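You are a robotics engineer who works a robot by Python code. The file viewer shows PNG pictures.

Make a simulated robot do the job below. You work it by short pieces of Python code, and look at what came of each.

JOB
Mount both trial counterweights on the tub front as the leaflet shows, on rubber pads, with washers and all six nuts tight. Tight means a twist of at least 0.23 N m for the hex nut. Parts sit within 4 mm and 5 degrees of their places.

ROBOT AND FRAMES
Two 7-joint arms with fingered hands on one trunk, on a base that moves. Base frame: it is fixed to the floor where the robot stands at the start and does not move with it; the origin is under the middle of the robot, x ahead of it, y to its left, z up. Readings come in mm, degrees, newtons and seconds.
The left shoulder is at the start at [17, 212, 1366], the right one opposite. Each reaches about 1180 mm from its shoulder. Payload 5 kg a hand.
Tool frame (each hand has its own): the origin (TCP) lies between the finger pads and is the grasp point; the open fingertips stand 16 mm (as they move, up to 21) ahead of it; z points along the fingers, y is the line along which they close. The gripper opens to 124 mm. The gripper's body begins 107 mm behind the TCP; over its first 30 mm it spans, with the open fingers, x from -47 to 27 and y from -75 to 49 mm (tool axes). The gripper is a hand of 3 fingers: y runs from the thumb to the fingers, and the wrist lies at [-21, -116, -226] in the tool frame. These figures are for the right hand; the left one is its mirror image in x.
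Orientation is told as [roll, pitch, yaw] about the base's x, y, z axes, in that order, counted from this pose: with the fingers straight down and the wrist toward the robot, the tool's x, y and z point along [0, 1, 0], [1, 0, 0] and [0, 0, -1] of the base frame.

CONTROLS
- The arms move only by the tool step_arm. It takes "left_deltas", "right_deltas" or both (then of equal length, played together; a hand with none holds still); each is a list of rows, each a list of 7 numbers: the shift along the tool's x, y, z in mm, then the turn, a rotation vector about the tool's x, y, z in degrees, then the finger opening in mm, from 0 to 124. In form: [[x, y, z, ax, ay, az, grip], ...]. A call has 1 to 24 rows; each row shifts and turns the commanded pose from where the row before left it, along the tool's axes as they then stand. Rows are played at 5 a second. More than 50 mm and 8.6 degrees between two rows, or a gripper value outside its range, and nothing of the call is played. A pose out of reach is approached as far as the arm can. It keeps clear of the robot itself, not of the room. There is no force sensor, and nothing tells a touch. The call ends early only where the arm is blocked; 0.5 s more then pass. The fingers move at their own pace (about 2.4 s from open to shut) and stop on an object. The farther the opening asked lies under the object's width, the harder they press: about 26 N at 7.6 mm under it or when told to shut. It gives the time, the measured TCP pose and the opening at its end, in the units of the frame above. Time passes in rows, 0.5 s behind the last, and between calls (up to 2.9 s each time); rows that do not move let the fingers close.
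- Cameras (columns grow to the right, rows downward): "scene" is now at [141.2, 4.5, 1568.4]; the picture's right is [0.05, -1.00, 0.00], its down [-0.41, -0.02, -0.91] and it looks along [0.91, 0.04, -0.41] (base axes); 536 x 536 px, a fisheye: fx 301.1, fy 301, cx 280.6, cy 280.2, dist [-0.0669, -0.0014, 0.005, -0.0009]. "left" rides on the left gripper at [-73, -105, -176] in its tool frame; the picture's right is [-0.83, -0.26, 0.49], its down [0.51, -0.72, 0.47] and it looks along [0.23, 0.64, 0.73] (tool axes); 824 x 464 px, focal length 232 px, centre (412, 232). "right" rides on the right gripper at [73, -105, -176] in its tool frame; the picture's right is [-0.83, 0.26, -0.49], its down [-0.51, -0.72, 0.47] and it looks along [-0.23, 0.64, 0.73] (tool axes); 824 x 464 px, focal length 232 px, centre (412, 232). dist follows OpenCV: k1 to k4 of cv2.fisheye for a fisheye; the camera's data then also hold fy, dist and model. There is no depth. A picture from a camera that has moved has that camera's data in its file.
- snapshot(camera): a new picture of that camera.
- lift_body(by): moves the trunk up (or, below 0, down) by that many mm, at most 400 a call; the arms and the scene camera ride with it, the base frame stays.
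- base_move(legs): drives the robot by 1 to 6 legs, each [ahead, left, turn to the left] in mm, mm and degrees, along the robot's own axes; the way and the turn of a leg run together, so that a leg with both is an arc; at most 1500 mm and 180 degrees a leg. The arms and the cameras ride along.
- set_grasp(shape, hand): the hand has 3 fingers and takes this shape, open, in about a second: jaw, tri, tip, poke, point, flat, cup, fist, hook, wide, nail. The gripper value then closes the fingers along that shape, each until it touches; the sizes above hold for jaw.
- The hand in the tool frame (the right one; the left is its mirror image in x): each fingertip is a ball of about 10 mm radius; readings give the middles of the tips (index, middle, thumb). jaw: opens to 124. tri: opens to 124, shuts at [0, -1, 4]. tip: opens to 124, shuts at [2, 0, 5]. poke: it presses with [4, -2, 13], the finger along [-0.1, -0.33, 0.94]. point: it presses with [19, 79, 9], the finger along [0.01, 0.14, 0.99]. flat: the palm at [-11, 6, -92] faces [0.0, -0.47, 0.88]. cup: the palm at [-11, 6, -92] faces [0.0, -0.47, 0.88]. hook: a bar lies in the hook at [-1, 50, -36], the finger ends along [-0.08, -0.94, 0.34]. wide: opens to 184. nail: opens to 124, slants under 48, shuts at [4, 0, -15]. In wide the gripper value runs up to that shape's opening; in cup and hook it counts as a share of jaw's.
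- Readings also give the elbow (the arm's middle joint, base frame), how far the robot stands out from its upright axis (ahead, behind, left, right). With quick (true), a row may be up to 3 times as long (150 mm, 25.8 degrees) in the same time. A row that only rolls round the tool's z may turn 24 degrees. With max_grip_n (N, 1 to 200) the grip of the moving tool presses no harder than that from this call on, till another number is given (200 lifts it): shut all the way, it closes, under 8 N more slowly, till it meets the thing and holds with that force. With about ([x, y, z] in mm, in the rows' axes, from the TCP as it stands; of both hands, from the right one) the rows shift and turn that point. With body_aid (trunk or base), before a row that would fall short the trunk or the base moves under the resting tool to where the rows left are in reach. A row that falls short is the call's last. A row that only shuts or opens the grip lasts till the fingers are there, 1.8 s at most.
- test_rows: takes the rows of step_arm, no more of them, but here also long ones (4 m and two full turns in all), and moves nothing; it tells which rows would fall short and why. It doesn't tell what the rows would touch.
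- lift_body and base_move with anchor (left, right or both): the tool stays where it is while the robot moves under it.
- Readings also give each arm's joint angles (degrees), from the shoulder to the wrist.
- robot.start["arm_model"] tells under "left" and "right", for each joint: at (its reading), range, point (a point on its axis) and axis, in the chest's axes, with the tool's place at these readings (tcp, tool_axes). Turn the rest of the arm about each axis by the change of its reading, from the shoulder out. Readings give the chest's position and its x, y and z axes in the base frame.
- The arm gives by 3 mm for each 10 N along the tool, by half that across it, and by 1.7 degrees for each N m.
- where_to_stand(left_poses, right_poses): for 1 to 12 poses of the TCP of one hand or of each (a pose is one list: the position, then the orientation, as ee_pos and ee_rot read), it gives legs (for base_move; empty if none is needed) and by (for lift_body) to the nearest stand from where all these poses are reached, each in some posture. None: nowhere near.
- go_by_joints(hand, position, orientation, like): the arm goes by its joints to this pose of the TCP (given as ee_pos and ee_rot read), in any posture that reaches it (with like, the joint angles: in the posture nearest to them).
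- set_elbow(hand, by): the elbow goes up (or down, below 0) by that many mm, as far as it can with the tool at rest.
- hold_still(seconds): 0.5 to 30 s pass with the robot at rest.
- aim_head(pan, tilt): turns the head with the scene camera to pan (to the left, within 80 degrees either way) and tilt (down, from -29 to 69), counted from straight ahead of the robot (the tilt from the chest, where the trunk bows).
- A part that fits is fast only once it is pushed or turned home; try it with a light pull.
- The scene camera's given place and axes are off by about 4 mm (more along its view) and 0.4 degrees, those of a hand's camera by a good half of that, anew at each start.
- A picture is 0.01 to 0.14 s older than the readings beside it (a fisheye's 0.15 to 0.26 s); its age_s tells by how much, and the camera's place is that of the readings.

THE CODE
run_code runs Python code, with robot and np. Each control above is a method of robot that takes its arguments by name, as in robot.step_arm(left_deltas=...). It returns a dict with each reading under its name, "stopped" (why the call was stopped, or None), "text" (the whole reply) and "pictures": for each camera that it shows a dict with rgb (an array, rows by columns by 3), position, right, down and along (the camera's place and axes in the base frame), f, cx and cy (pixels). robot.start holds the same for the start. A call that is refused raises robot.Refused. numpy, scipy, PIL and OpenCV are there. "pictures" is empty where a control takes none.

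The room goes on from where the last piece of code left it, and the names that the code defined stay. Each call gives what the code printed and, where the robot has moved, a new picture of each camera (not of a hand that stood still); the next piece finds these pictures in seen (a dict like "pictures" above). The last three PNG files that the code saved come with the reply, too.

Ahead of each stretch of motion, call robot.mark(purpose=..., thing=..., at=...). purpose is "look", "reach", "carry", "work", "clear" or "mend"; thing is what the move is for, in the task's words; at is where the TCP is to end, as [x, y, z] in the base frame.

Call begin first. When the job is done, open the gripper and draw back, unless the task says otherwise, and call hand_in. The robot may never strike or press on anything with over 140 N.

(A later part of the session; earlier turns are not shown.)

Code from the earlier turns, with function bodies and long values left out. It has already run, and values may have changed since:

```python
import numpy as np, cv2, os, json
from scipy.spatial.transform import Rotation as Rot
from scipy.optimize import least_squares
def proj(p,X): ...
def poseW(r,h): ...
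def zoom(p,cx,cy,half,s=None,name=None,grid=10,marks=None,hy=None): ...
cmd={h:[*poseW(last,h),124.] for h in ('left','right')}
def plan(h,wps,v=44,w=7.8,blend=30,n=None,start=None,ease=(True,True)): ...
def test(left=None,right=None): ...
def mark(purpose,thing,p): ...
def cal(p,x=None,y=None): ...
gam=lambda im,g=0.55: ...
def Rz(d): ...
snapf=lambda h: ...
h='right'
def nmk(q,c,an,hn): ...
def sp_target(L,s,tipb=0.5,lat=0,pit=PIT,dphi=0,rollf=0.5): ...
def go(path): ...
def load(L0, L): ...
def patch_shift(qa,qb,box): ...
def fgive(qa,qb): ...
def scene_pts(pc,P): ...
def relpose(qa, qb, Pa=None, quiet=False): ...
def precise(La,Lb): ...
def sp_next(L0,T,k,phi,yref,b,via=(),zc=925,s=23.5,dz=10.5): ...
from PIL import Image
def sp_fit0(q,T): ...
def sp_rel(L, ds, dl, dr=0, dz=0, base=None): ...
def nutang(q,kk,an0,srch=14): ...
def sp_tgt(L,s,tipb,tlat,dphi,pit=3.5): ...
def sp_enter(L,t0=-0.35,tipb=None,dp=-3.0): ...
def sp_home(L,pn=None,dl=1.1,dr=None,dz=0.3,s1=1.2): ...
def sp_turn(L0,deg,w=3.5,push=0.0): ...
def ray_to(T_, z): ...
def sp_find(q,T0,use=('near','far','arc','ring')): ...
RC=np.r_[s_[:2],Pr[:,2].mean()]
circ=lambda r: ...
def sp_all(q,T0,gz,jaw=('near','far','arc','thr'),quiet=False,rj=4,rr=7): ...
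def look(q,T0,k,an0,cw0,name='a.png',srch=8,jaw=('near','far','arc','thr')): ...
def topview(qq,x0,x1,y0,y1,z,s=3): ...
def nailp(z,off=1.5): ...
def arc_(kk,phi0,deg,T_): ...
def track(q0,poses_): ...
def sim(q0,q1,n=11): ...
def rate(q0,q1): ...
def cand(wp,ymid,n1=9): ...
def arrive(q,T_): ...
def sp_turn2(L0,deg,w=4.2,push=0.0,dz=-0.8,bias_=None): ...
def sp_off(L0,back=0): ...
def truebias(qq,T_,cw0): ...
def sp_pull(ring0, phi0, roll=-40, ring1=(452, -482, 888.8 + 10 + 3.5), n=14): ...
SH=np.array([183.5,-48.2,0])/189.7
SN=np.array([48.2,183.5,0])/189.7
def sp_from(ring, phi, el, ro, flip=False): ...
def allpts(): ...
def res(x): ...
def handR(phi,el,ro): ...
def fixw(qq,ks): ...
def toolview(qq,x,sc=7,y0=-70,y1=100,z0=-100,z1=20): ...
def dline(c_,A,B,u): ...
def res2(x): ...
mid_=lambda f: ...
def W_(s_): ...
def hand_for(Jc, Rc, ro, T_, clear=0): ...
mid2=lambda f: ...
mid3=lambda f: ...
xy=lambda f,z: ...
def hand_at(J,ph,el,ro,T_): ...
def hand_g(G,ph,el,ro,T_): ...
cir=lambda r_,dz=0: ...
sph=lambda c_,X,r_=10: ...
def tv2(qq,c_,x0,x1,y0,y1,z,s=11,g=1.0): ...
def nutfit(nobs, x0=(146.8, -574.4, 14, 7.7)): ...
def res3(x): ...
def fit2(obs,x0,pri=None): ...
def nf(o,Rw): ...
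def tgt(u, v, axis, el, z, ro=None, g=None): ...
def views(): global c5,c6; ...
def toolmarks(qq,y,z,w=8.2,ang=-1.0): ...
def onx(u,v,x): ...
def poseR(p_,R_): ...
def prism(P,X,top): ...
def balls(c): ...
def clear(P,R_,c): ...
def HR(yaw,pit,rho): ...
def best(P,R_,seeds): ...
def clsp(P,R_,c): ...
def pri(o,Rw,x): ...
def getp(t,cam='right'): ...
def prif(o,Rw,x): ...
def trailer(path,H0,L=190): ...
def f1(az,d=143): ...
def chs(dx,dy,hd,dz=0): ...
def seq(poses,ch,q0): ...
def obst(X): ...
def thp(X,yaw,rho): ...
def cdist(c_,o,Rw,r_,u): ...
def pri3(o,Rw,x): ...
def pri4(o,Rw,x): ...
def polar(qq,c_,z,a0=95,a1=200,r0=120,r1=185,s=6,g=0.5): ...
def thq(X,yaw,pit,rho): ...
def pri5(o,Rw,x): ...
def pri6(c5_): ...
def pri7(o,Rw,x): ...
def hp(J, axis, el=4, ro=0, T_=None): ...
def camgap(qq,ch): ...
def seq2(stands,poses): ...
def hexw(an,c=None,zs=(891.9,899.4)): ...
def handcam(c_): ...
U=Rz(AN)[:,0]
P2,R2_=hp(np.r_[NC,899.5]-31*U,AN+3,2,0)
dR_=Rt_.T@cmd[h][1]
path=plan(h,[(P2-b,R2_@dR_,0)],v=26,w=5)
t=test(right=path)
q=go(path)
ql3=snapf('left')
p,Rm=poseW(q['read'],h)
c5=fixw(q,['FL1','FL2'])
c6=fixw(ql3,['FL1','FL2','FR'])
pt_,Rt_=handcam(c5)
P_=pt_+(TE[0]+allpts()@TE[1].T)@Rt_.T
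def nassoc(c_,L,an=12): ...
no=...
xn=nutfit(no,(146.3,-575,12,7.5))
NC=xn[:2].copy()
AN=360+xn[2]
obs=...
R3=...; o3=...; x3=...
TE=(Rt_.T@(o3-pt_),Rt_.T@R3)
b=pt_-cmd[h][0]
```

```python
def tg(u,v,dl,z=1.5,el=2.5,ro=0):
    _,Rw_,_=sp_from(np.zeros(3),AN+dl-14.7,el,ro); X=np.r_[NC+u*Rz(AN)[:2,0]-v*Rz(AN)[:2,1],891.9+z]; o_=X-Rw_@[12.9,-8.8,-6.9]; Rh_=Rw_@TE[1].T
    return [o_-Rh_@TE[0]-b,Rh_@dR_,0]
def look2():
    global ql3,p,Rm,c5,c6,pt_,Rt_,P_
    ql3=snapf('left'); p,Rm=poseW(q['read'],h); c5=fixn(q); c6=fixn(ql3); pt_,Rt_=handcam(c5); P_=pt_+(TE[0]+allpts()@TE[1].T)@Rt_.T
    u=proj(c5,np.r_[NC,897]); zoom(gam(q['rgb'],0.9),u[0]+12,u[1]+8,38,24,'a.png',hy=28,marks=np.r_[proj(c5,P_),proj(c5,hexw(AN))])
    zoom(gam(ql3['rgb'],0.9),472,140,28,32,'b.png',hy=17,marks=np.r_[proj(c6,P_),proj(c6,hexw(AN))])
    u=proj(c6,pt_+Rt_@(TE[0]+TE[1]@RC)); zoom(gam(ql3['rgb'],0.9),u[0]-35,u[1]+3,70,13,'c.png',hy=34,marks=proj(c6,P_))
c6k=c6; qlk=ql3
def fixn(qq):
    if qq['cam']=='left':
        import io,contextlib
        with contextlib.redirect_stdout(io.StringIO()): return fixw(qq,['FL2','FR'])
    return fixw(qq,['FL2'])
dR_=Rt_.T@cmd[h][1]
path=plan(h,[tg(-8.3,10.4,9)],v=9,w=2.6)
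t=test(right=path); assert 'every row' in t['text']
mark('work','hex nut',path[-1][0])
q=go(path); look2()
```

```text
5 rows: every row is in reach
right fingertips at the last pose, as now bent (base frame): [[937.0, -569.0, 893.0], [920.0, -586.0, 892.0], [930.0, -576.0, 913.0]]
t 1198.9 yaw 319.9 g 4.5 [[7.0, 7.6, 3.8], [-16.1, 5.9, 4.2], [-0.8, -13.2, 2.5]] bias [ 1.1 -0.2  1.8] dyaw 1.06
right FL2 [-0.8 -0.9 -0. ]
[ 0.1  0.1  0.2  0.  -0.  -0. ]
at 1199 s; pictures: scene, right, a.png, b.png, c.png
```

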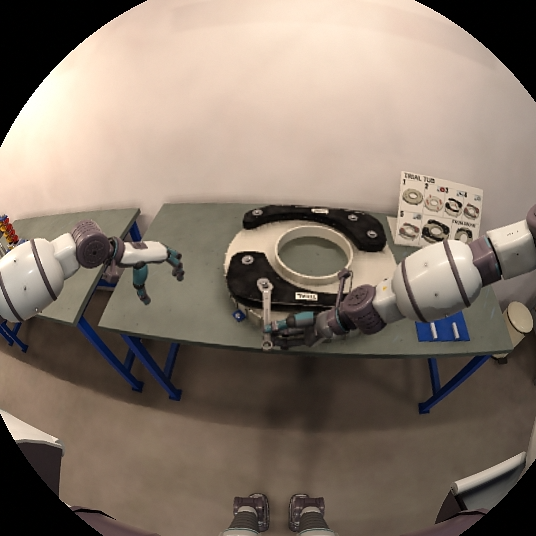

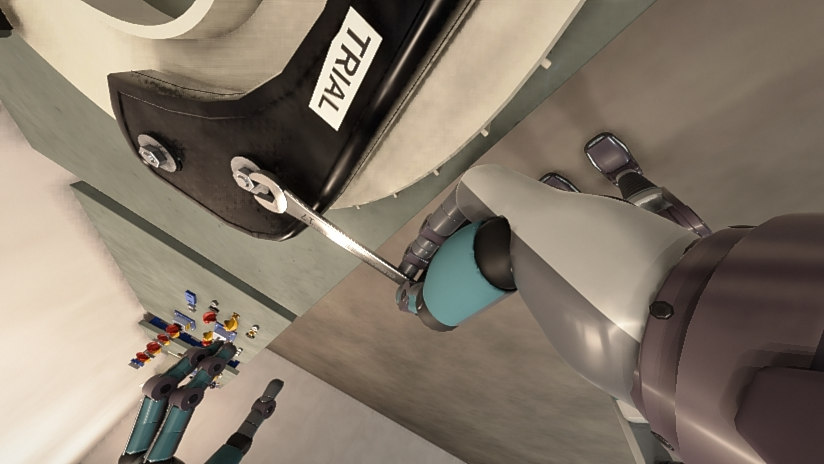

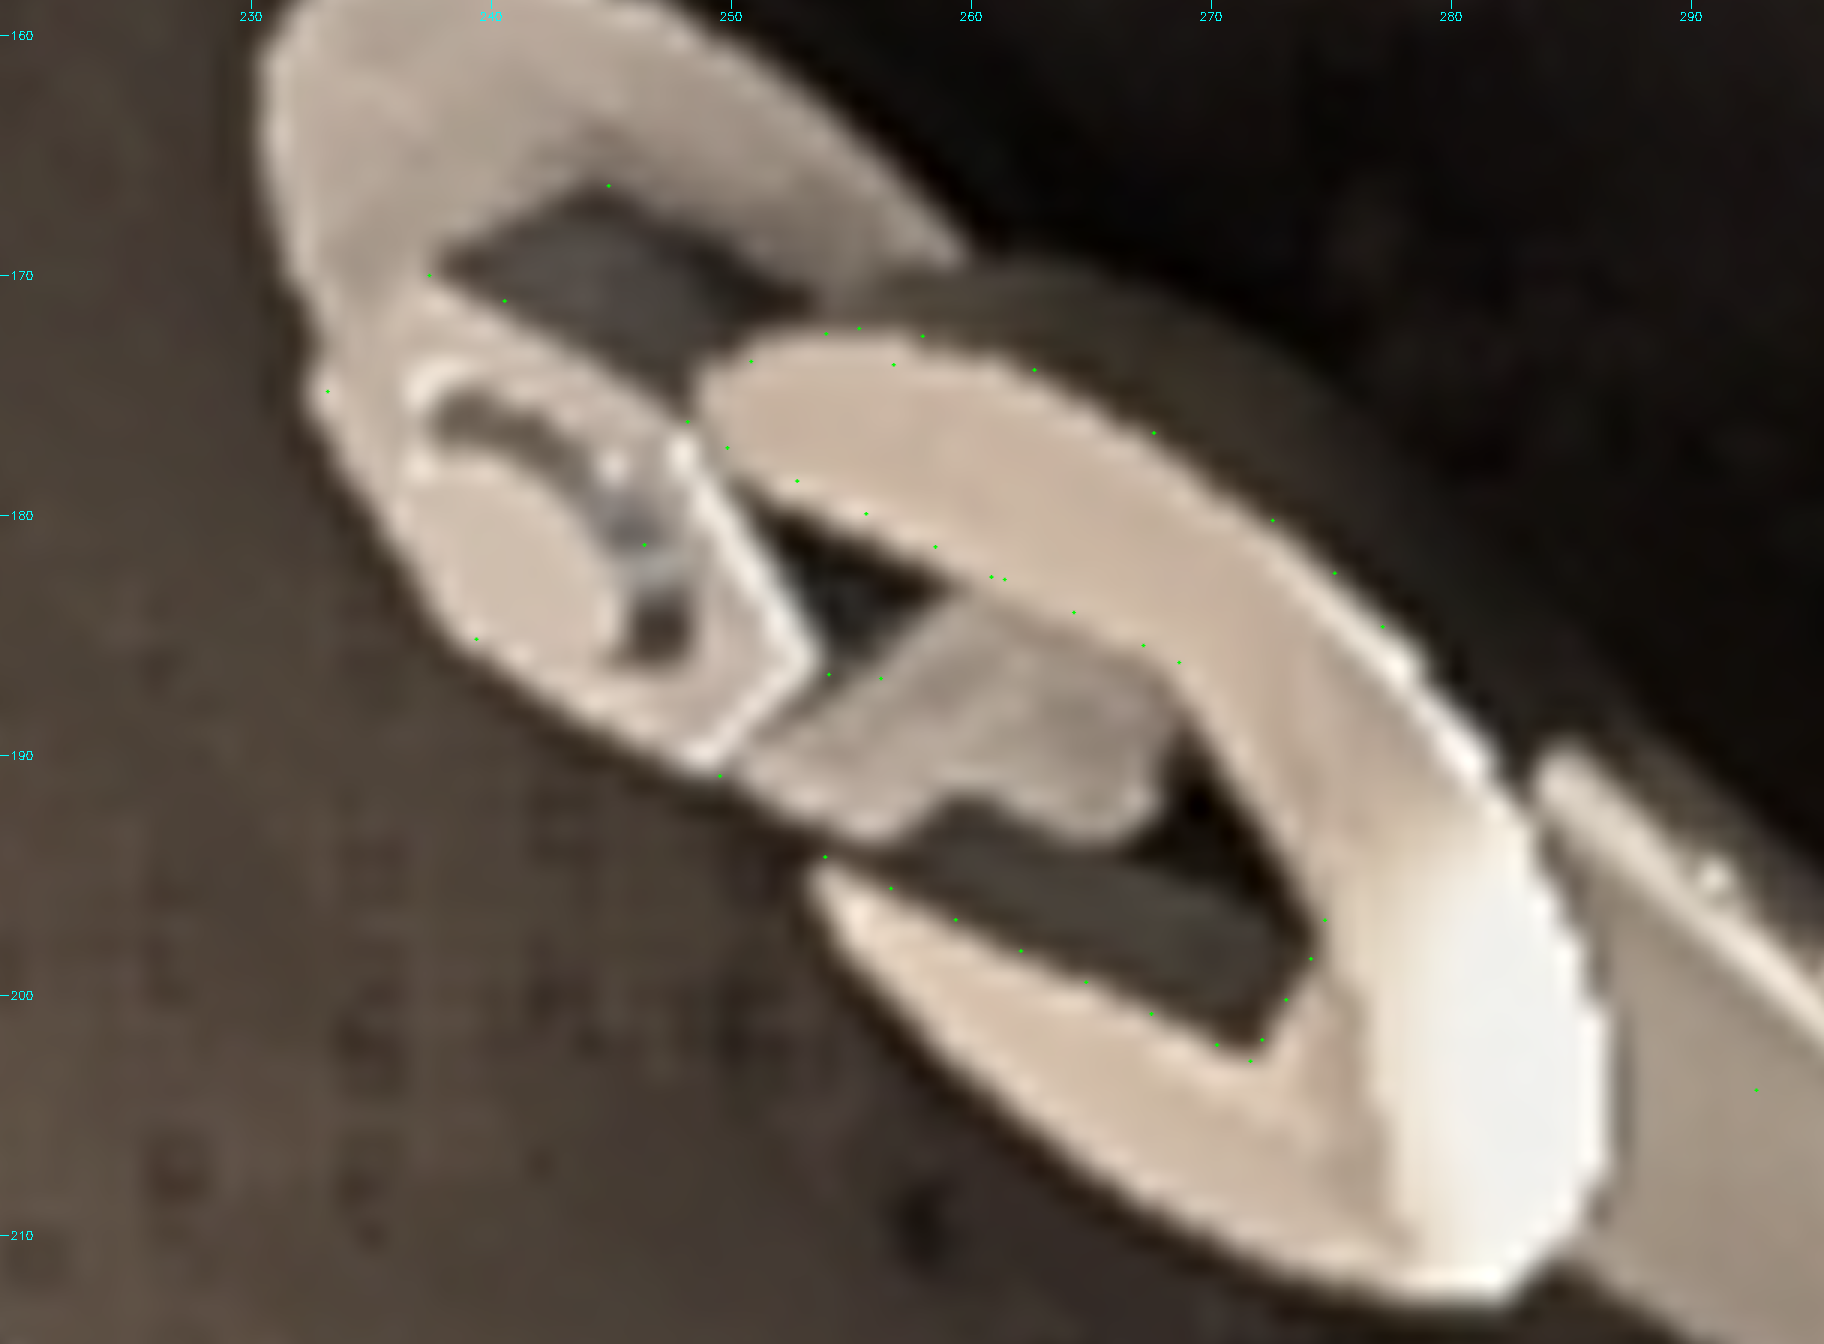

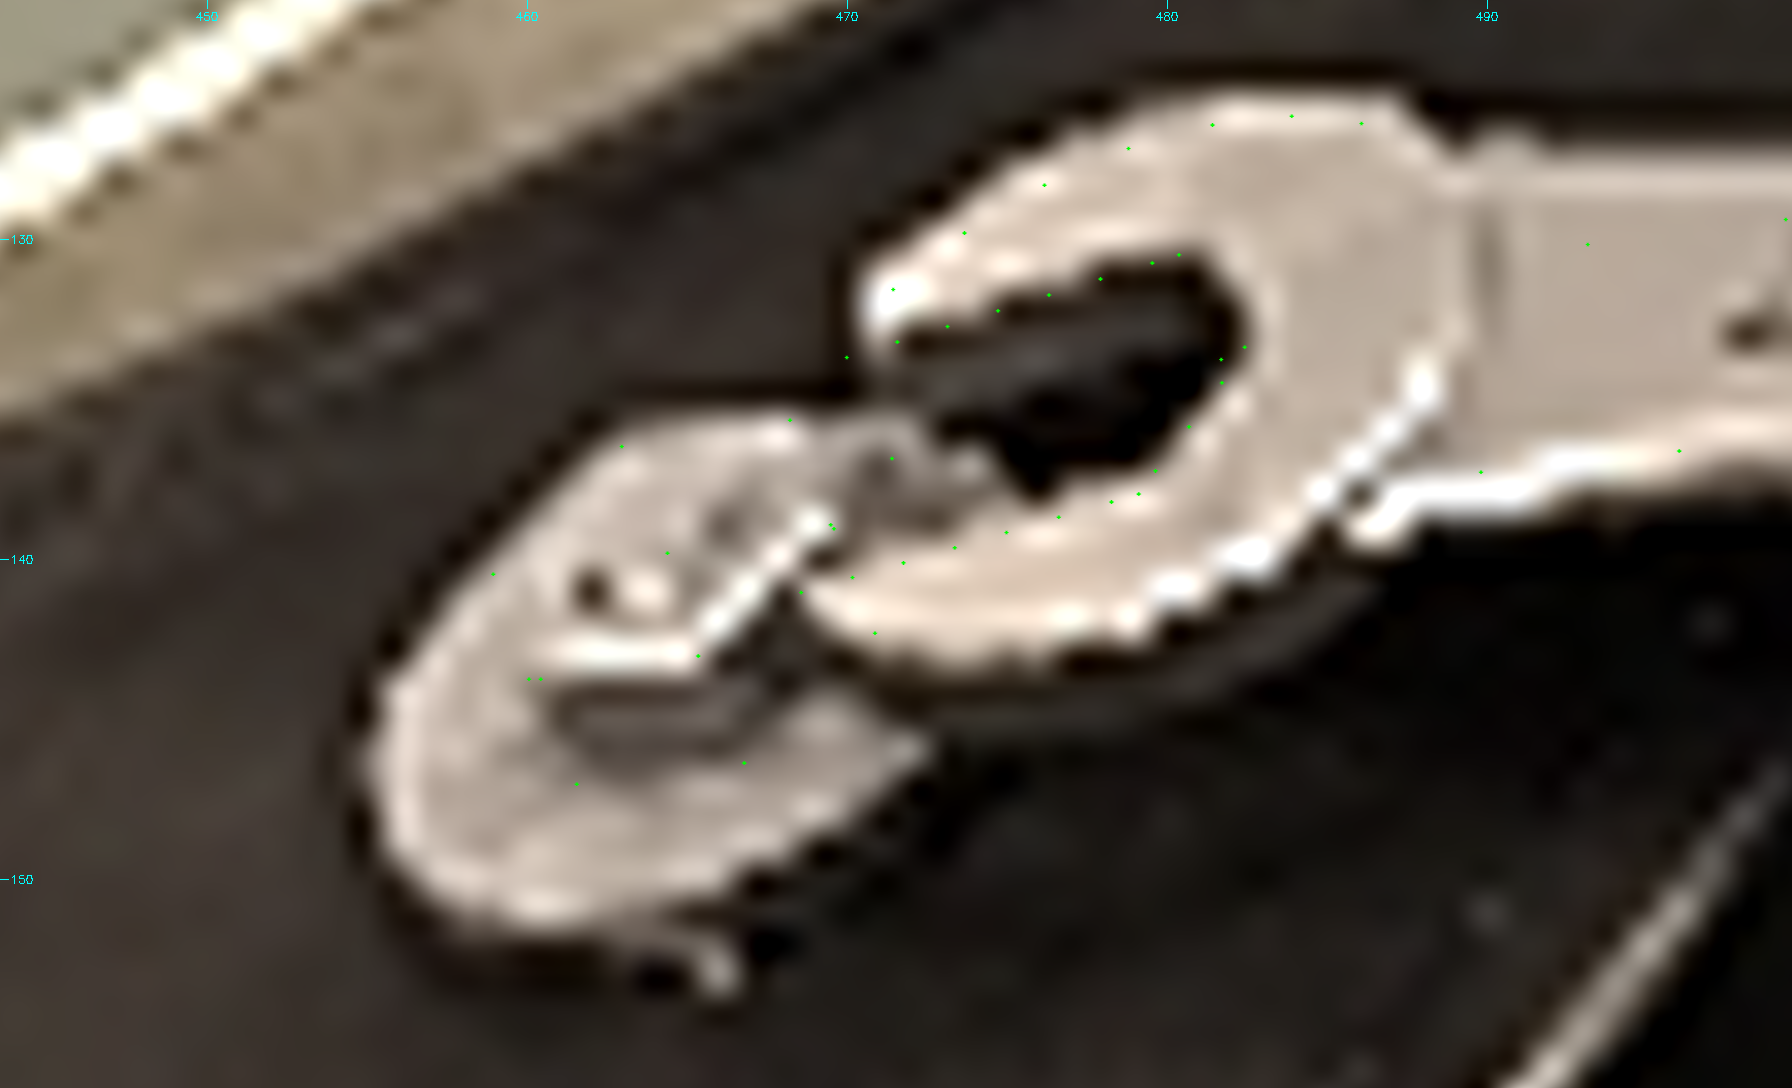

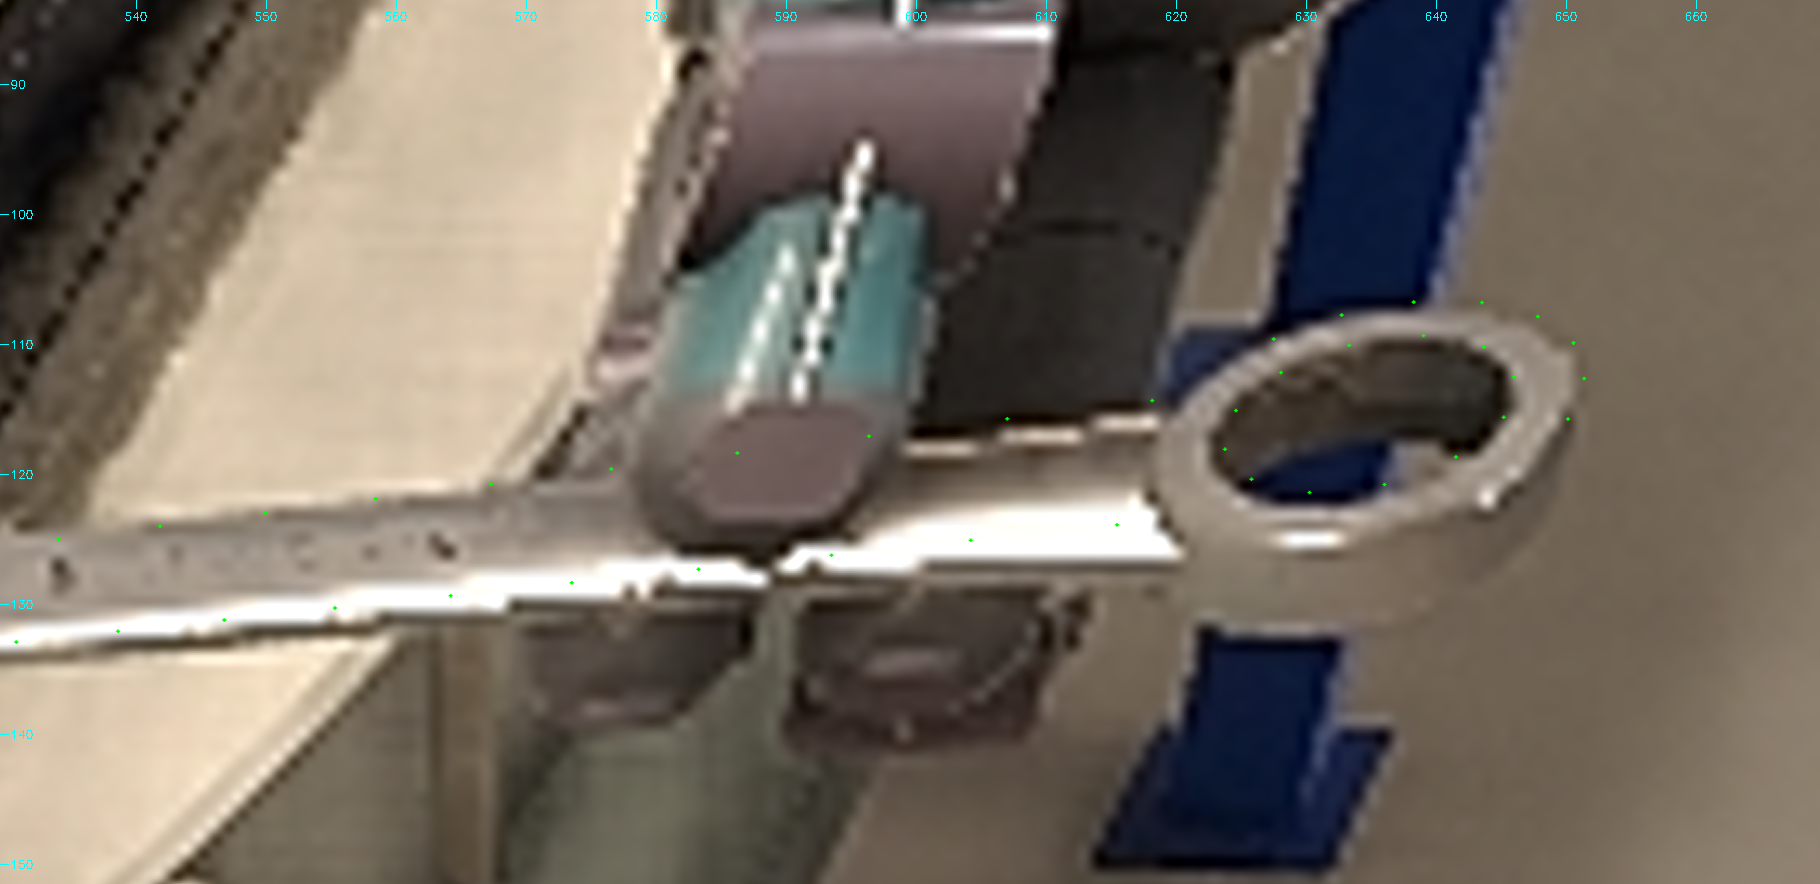

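```python
def shiftcam(c_,no_):
    # turn the camera a little so that the nut's corners fall on their pixels
    X=np.array([hexw(AN,zs=(891.9+7.5*tp,))[i] for _,i,tp,_u in no_]); U_=np.array([u for *_,u in no_])
    def mk(x):
        d=dict(c_); M=Rot.from_rotvec(x,degrees=True).as_matrix()
        for n_ in ('right','down','along'): d[n_]=M@c_[n_]
        return d
    s_=least_squares(lambda x:np.r_[(proj(mk(x),X)-U_).ravel()/0.3,x/0.3],np.zeros(3)); print('turn',s_.x.round(2),'rms',(s_.fun[:-3].std()*0.3).round(2)); return mk(s_.x)
c5=shiftcam(c5,nassoc(c5,[(1,(237.5,170)),(1,(248.2,176.2)),(1,(253.9,186.2)),(1,(249,190.6)),(1,(238.6,185.3)),(1,(232.5,175.3)),(0,(244.2,166.5))],AN))
c6=shiftcam(c6,nassoc(c6,[(1,(460.3,143.4)),(1,(465.4,143.2)),(1,(469.6,138.8)),(1,(463,135.7)),(0,(466.6,145.9))],AN))
pt_,Rt_=handcam(c5)
obs=[(c5,[12.9,-8.8,0],(248.8,177.3)),(c5,[12.9,8.8,0],(253.5,194.6)),(c5,[-4.9,-8.8,0],(268.3,186.7)),(c5,[-4.9,8.8,0],(271.7,202.7)),(c6,[12.9,-8.8,0],(470.7,133.2)),(c6,[-4.9,-8.8,0],(481,130.2)),(c6,[12.9,8.8,0],(468.5,140.8)),(c6,[-4.9,8.8,0],(479.3,137.4)),(c6,RC,(634.3,116))]
x3,o3,R3=fit2(obs,x3,lambda o,Rw,x:[x[5]*0.3])
TE=(Rt_.T@(o3-pt_),Rt_.T@R3); b=pt_-cmd[h][0]; dR_=Rt_.T@cmd[h][1]; print('b',b.round(1))
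for a in (0,147): X=o3+R3@(-SH*a+[0,0,-3.4]); print(a,X.round(1),(Rt_.T@(X-pt_)).round(1))
```

```text
turn [-0.   0.1 -0. ] rms 0.3
turn [0.  0.1 0.1] rms 0.25
[ -62.6 -605.9  910.1  366.9    2.    -0.5] rms 0.29 jaw [ 125.6 -583.3  902. ] ring in tool [-42.5  -9.2   4.2]
axis 21.6; origin u -22.5 v 3.8 z 3.2; far tip u -8.4 v 10.5 z 2.7; near tip u -11.2 v -6.9 z 2.7
b [ 1.1 -0.1  2.1]
0 [ 125.5 -583.3  898.6] [145.4  16.   11.8]
147 [ -20.4 -600.9  903.7] [-0.3 -3.2  5.9]
at 1199 s; pictures: none, as the robot has not moved
```

```python
path=[tg(u,v,dl,z=1.4,el=2) for u,v,dl in ((-6.3,10.4,9),(-4,10.3,9),(-2.6,9.9,9),(-1.9,8.8,9),(-1.3,7.7,9),(0,7.5,8.5),(2,7.7,7))]
mark('work','hex nut',path[-1][0])
q=go(path); look2()
```

```text
t 1200.8 yaw 320.8 g 3.7 [[7.0, 7.6, 3.8], [-15.3, 7.8, 3.9], [-1.7, -13.1, 2.1]] bias [-1.1  0.1  1.1] dyaw 0.09
right FL2 [-1.5 -1.5 -0. ]
[ 0.3  0.   0.4  0.  -0.  -0. ]
at 1201 s; pictures: scene, right, a.png, b.png, c.png
```

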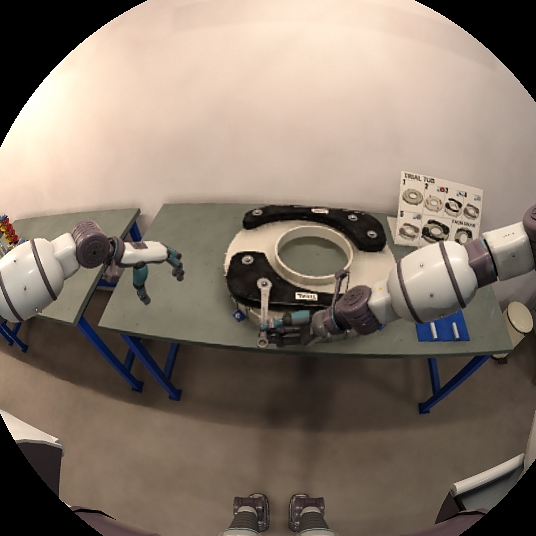

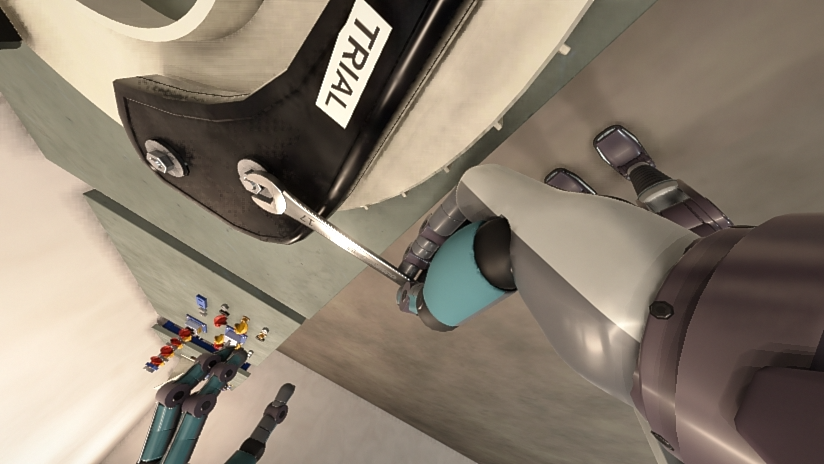

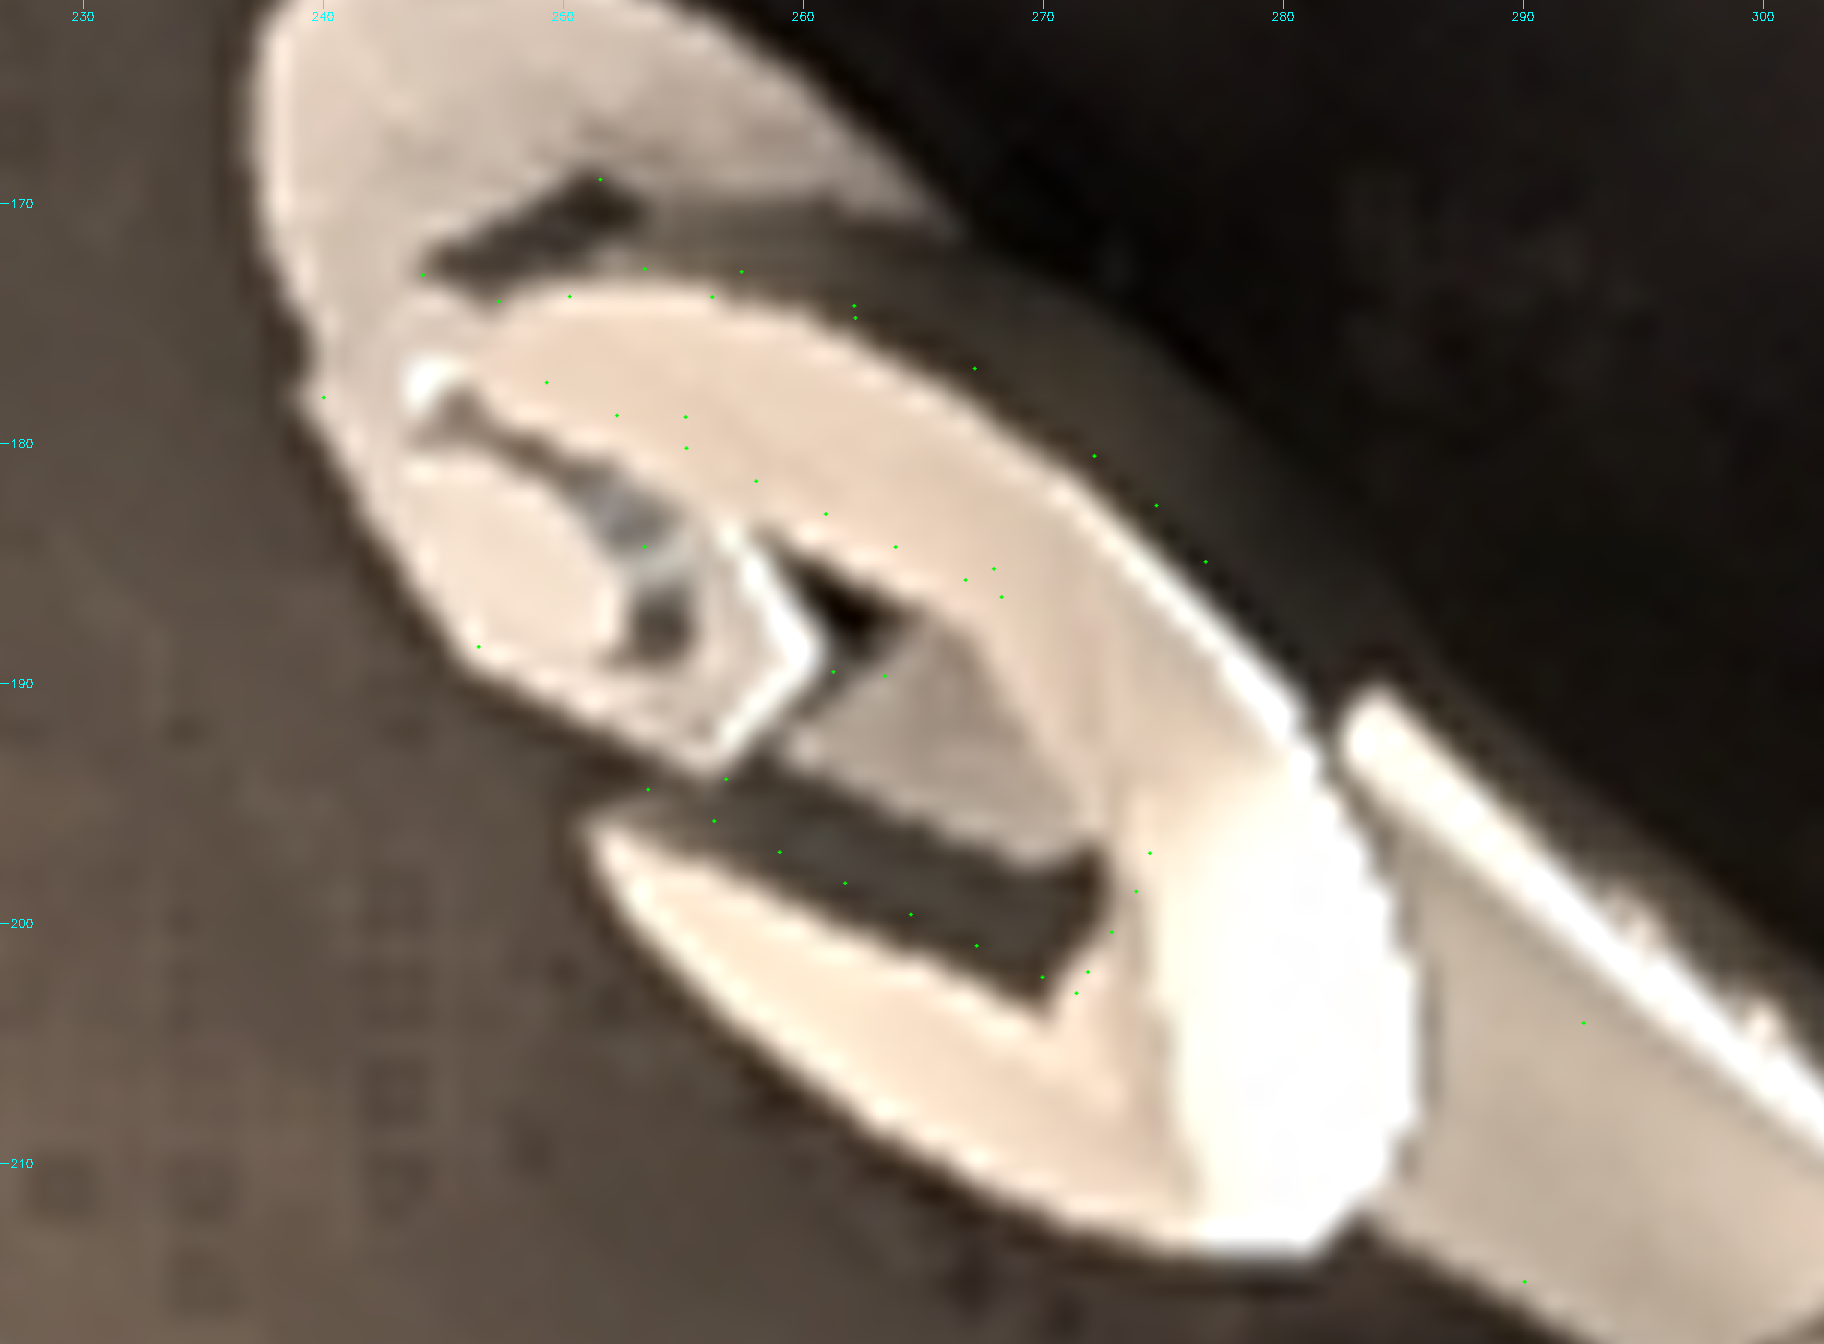

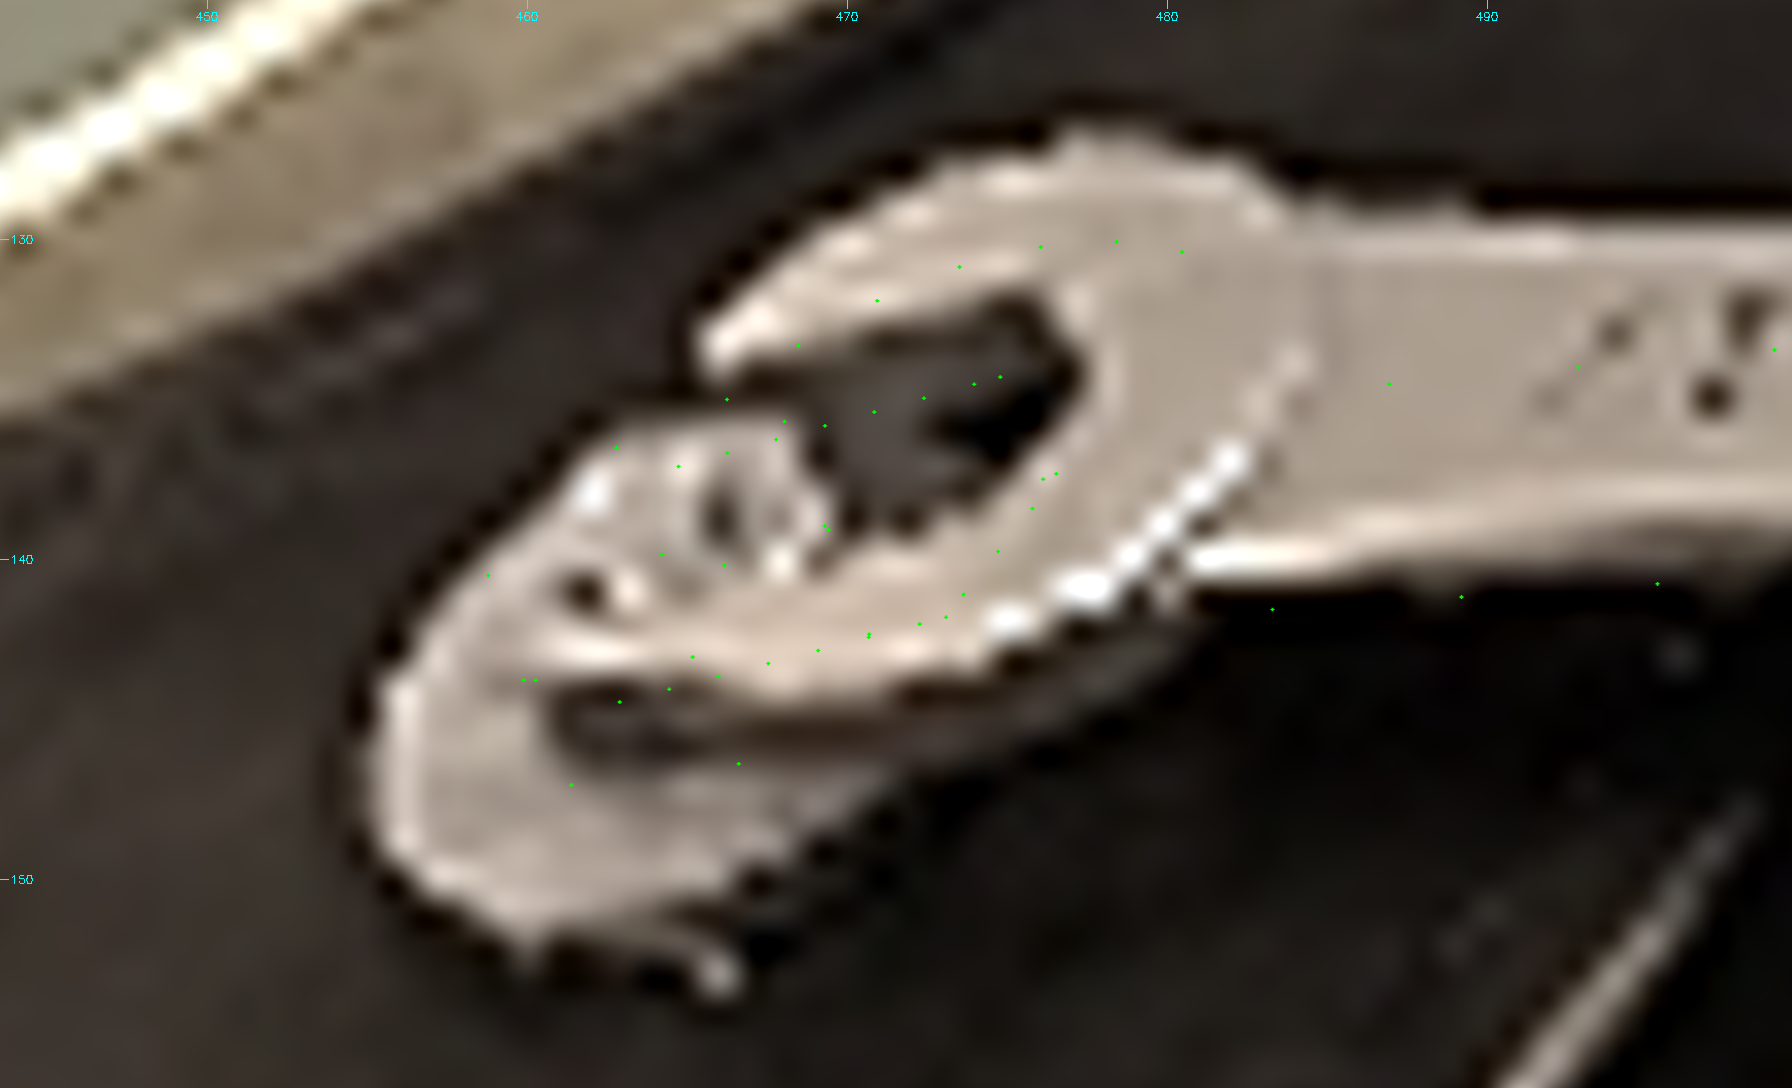

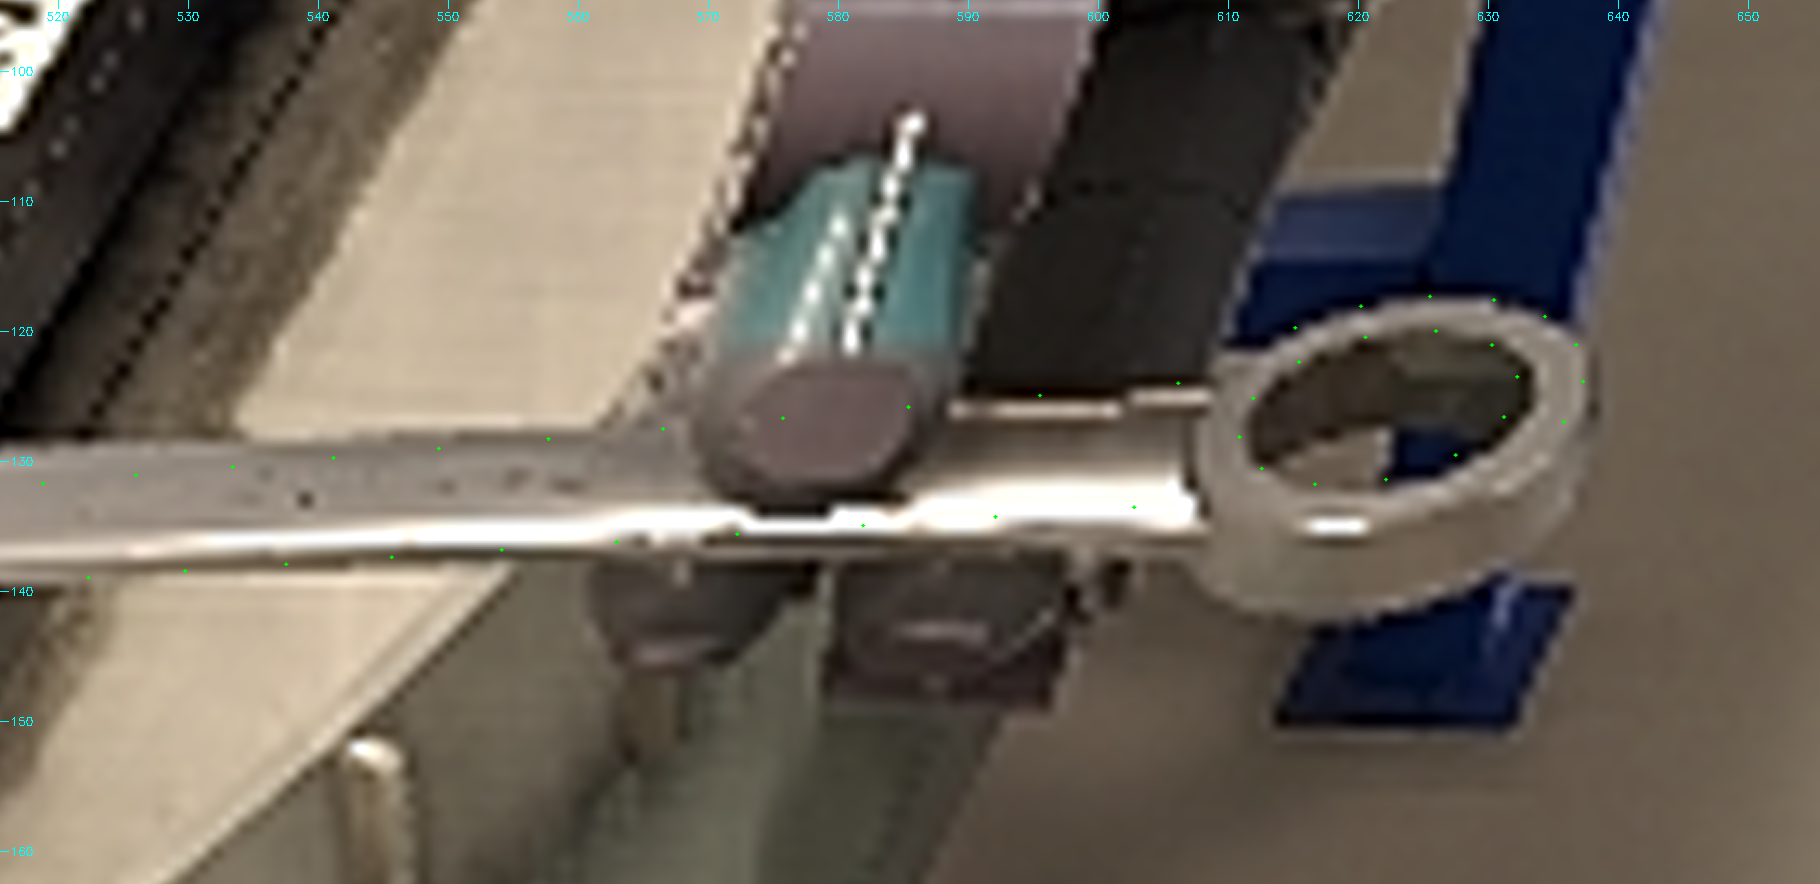

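```python
c5=shiftcam(c5,nassoc(c5,[(1,(244,173)),(1,(260.8,188.8)),(1,(256.1,193.6)),(1,(246,188.6)),(1,(239.2,178.2)),(0,(251,169))],AN))
c6=shiftcam(c6,nassoc(c6,[(1,(460.3,143.4)),(1,(468.2,135.6)),(1,(469.6,138.8)),(1,(463,135.7))],AN))
pt_,Rt_=handcam(c5)
obs=[(c5,[12.9,-8.8,0],(246.5,178.3)),(c5,[12.9,8.8,0],(251.2,195.7)),(c5,[-4.9,-8.8,0],(266.5,187.7)),(c5,[-4.9,8.8,0],(270.2,203.8)),(c6,[12.9,-8.8,0],(465.7,134.3)),(c6,[-4.9,-8.8,0],(476,131.5)),(c6,[-4.9,8.8,0],(474,138.8)),(c6,RC,(622.7,126))]
x3,o3,R3=fit2(obs,x3,lambda o,Rw,x:[x[5]*0.3])
TE=(Rt_.T@(o3-pt_),Rt_.T@R3); b=pt_-cmd[h][0]; dR_=Rt_.T@cmd[h][1]; print('b',b.round(1))
for a in (0,147): X=o3+R3@(-SH*a+[0,0,-3.4]); print(a,X.round(1),(Rt_.T@(X-pt_)).round(1))
```

```text
turn [-0.   0.1  0. ] rms 0.27
turn [0.  0.  0.1] rms 0.21
[ -56.8 -593.6  907.7  364.4    1.    -0.4] rms 0.26 jaw [ 132.4 -579.   903. ] ring in tool [-43.4  -8.8   4.6]
axis 19.1; origin u -14.9 v 1.1 z 4.2; far tip u -1.0 v 8.4 z 4.0; near tip u -3.0 v -9.1 z 4.0
b [-0.9  0.3  1.7]
0 [ 132.3 -579.   899.6] [144.9  12.8   9.5]
147 [ -14.3 -590.3  902.1] [-1.2 -3.3  5.6]
at 1201 s; pictures: none, as the robot has not moved
```

```python
path=[tg(u,v,dl,z=z_,el=el_) for u,v,dl,z_,el_ in ((-0.5,8.5,5.2,3.2,1.2),(1.5,8.6,3.2,2.2,1.4),(4.5,8.7,1.5,1.4,1.6),(8,8.8,0.5,1.0,1.8),(10.5,8.8,0,0.8,1.8),(11.4,8.8,0,0.8,1.8))]
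mark('work','hex nut',path[-1][0])
q=go(path); look2()
```

```text
t 1202.4 yaw 311.6 g 2.5 [[9.0, 7.9, 4.9], [-15.3, 7.8, 3.9], [-0.9, -13.3, 2.5]] bias [-1.2  1.5  1.1] dyaw 0.34
right FL2 [-1.8 -0.6 -0. ]
[ 0.6 -0.3  0.3  0.  -0.1 -0.1]
at 1202 s; pictures: scene, right, a.png, b.png, c.png
```

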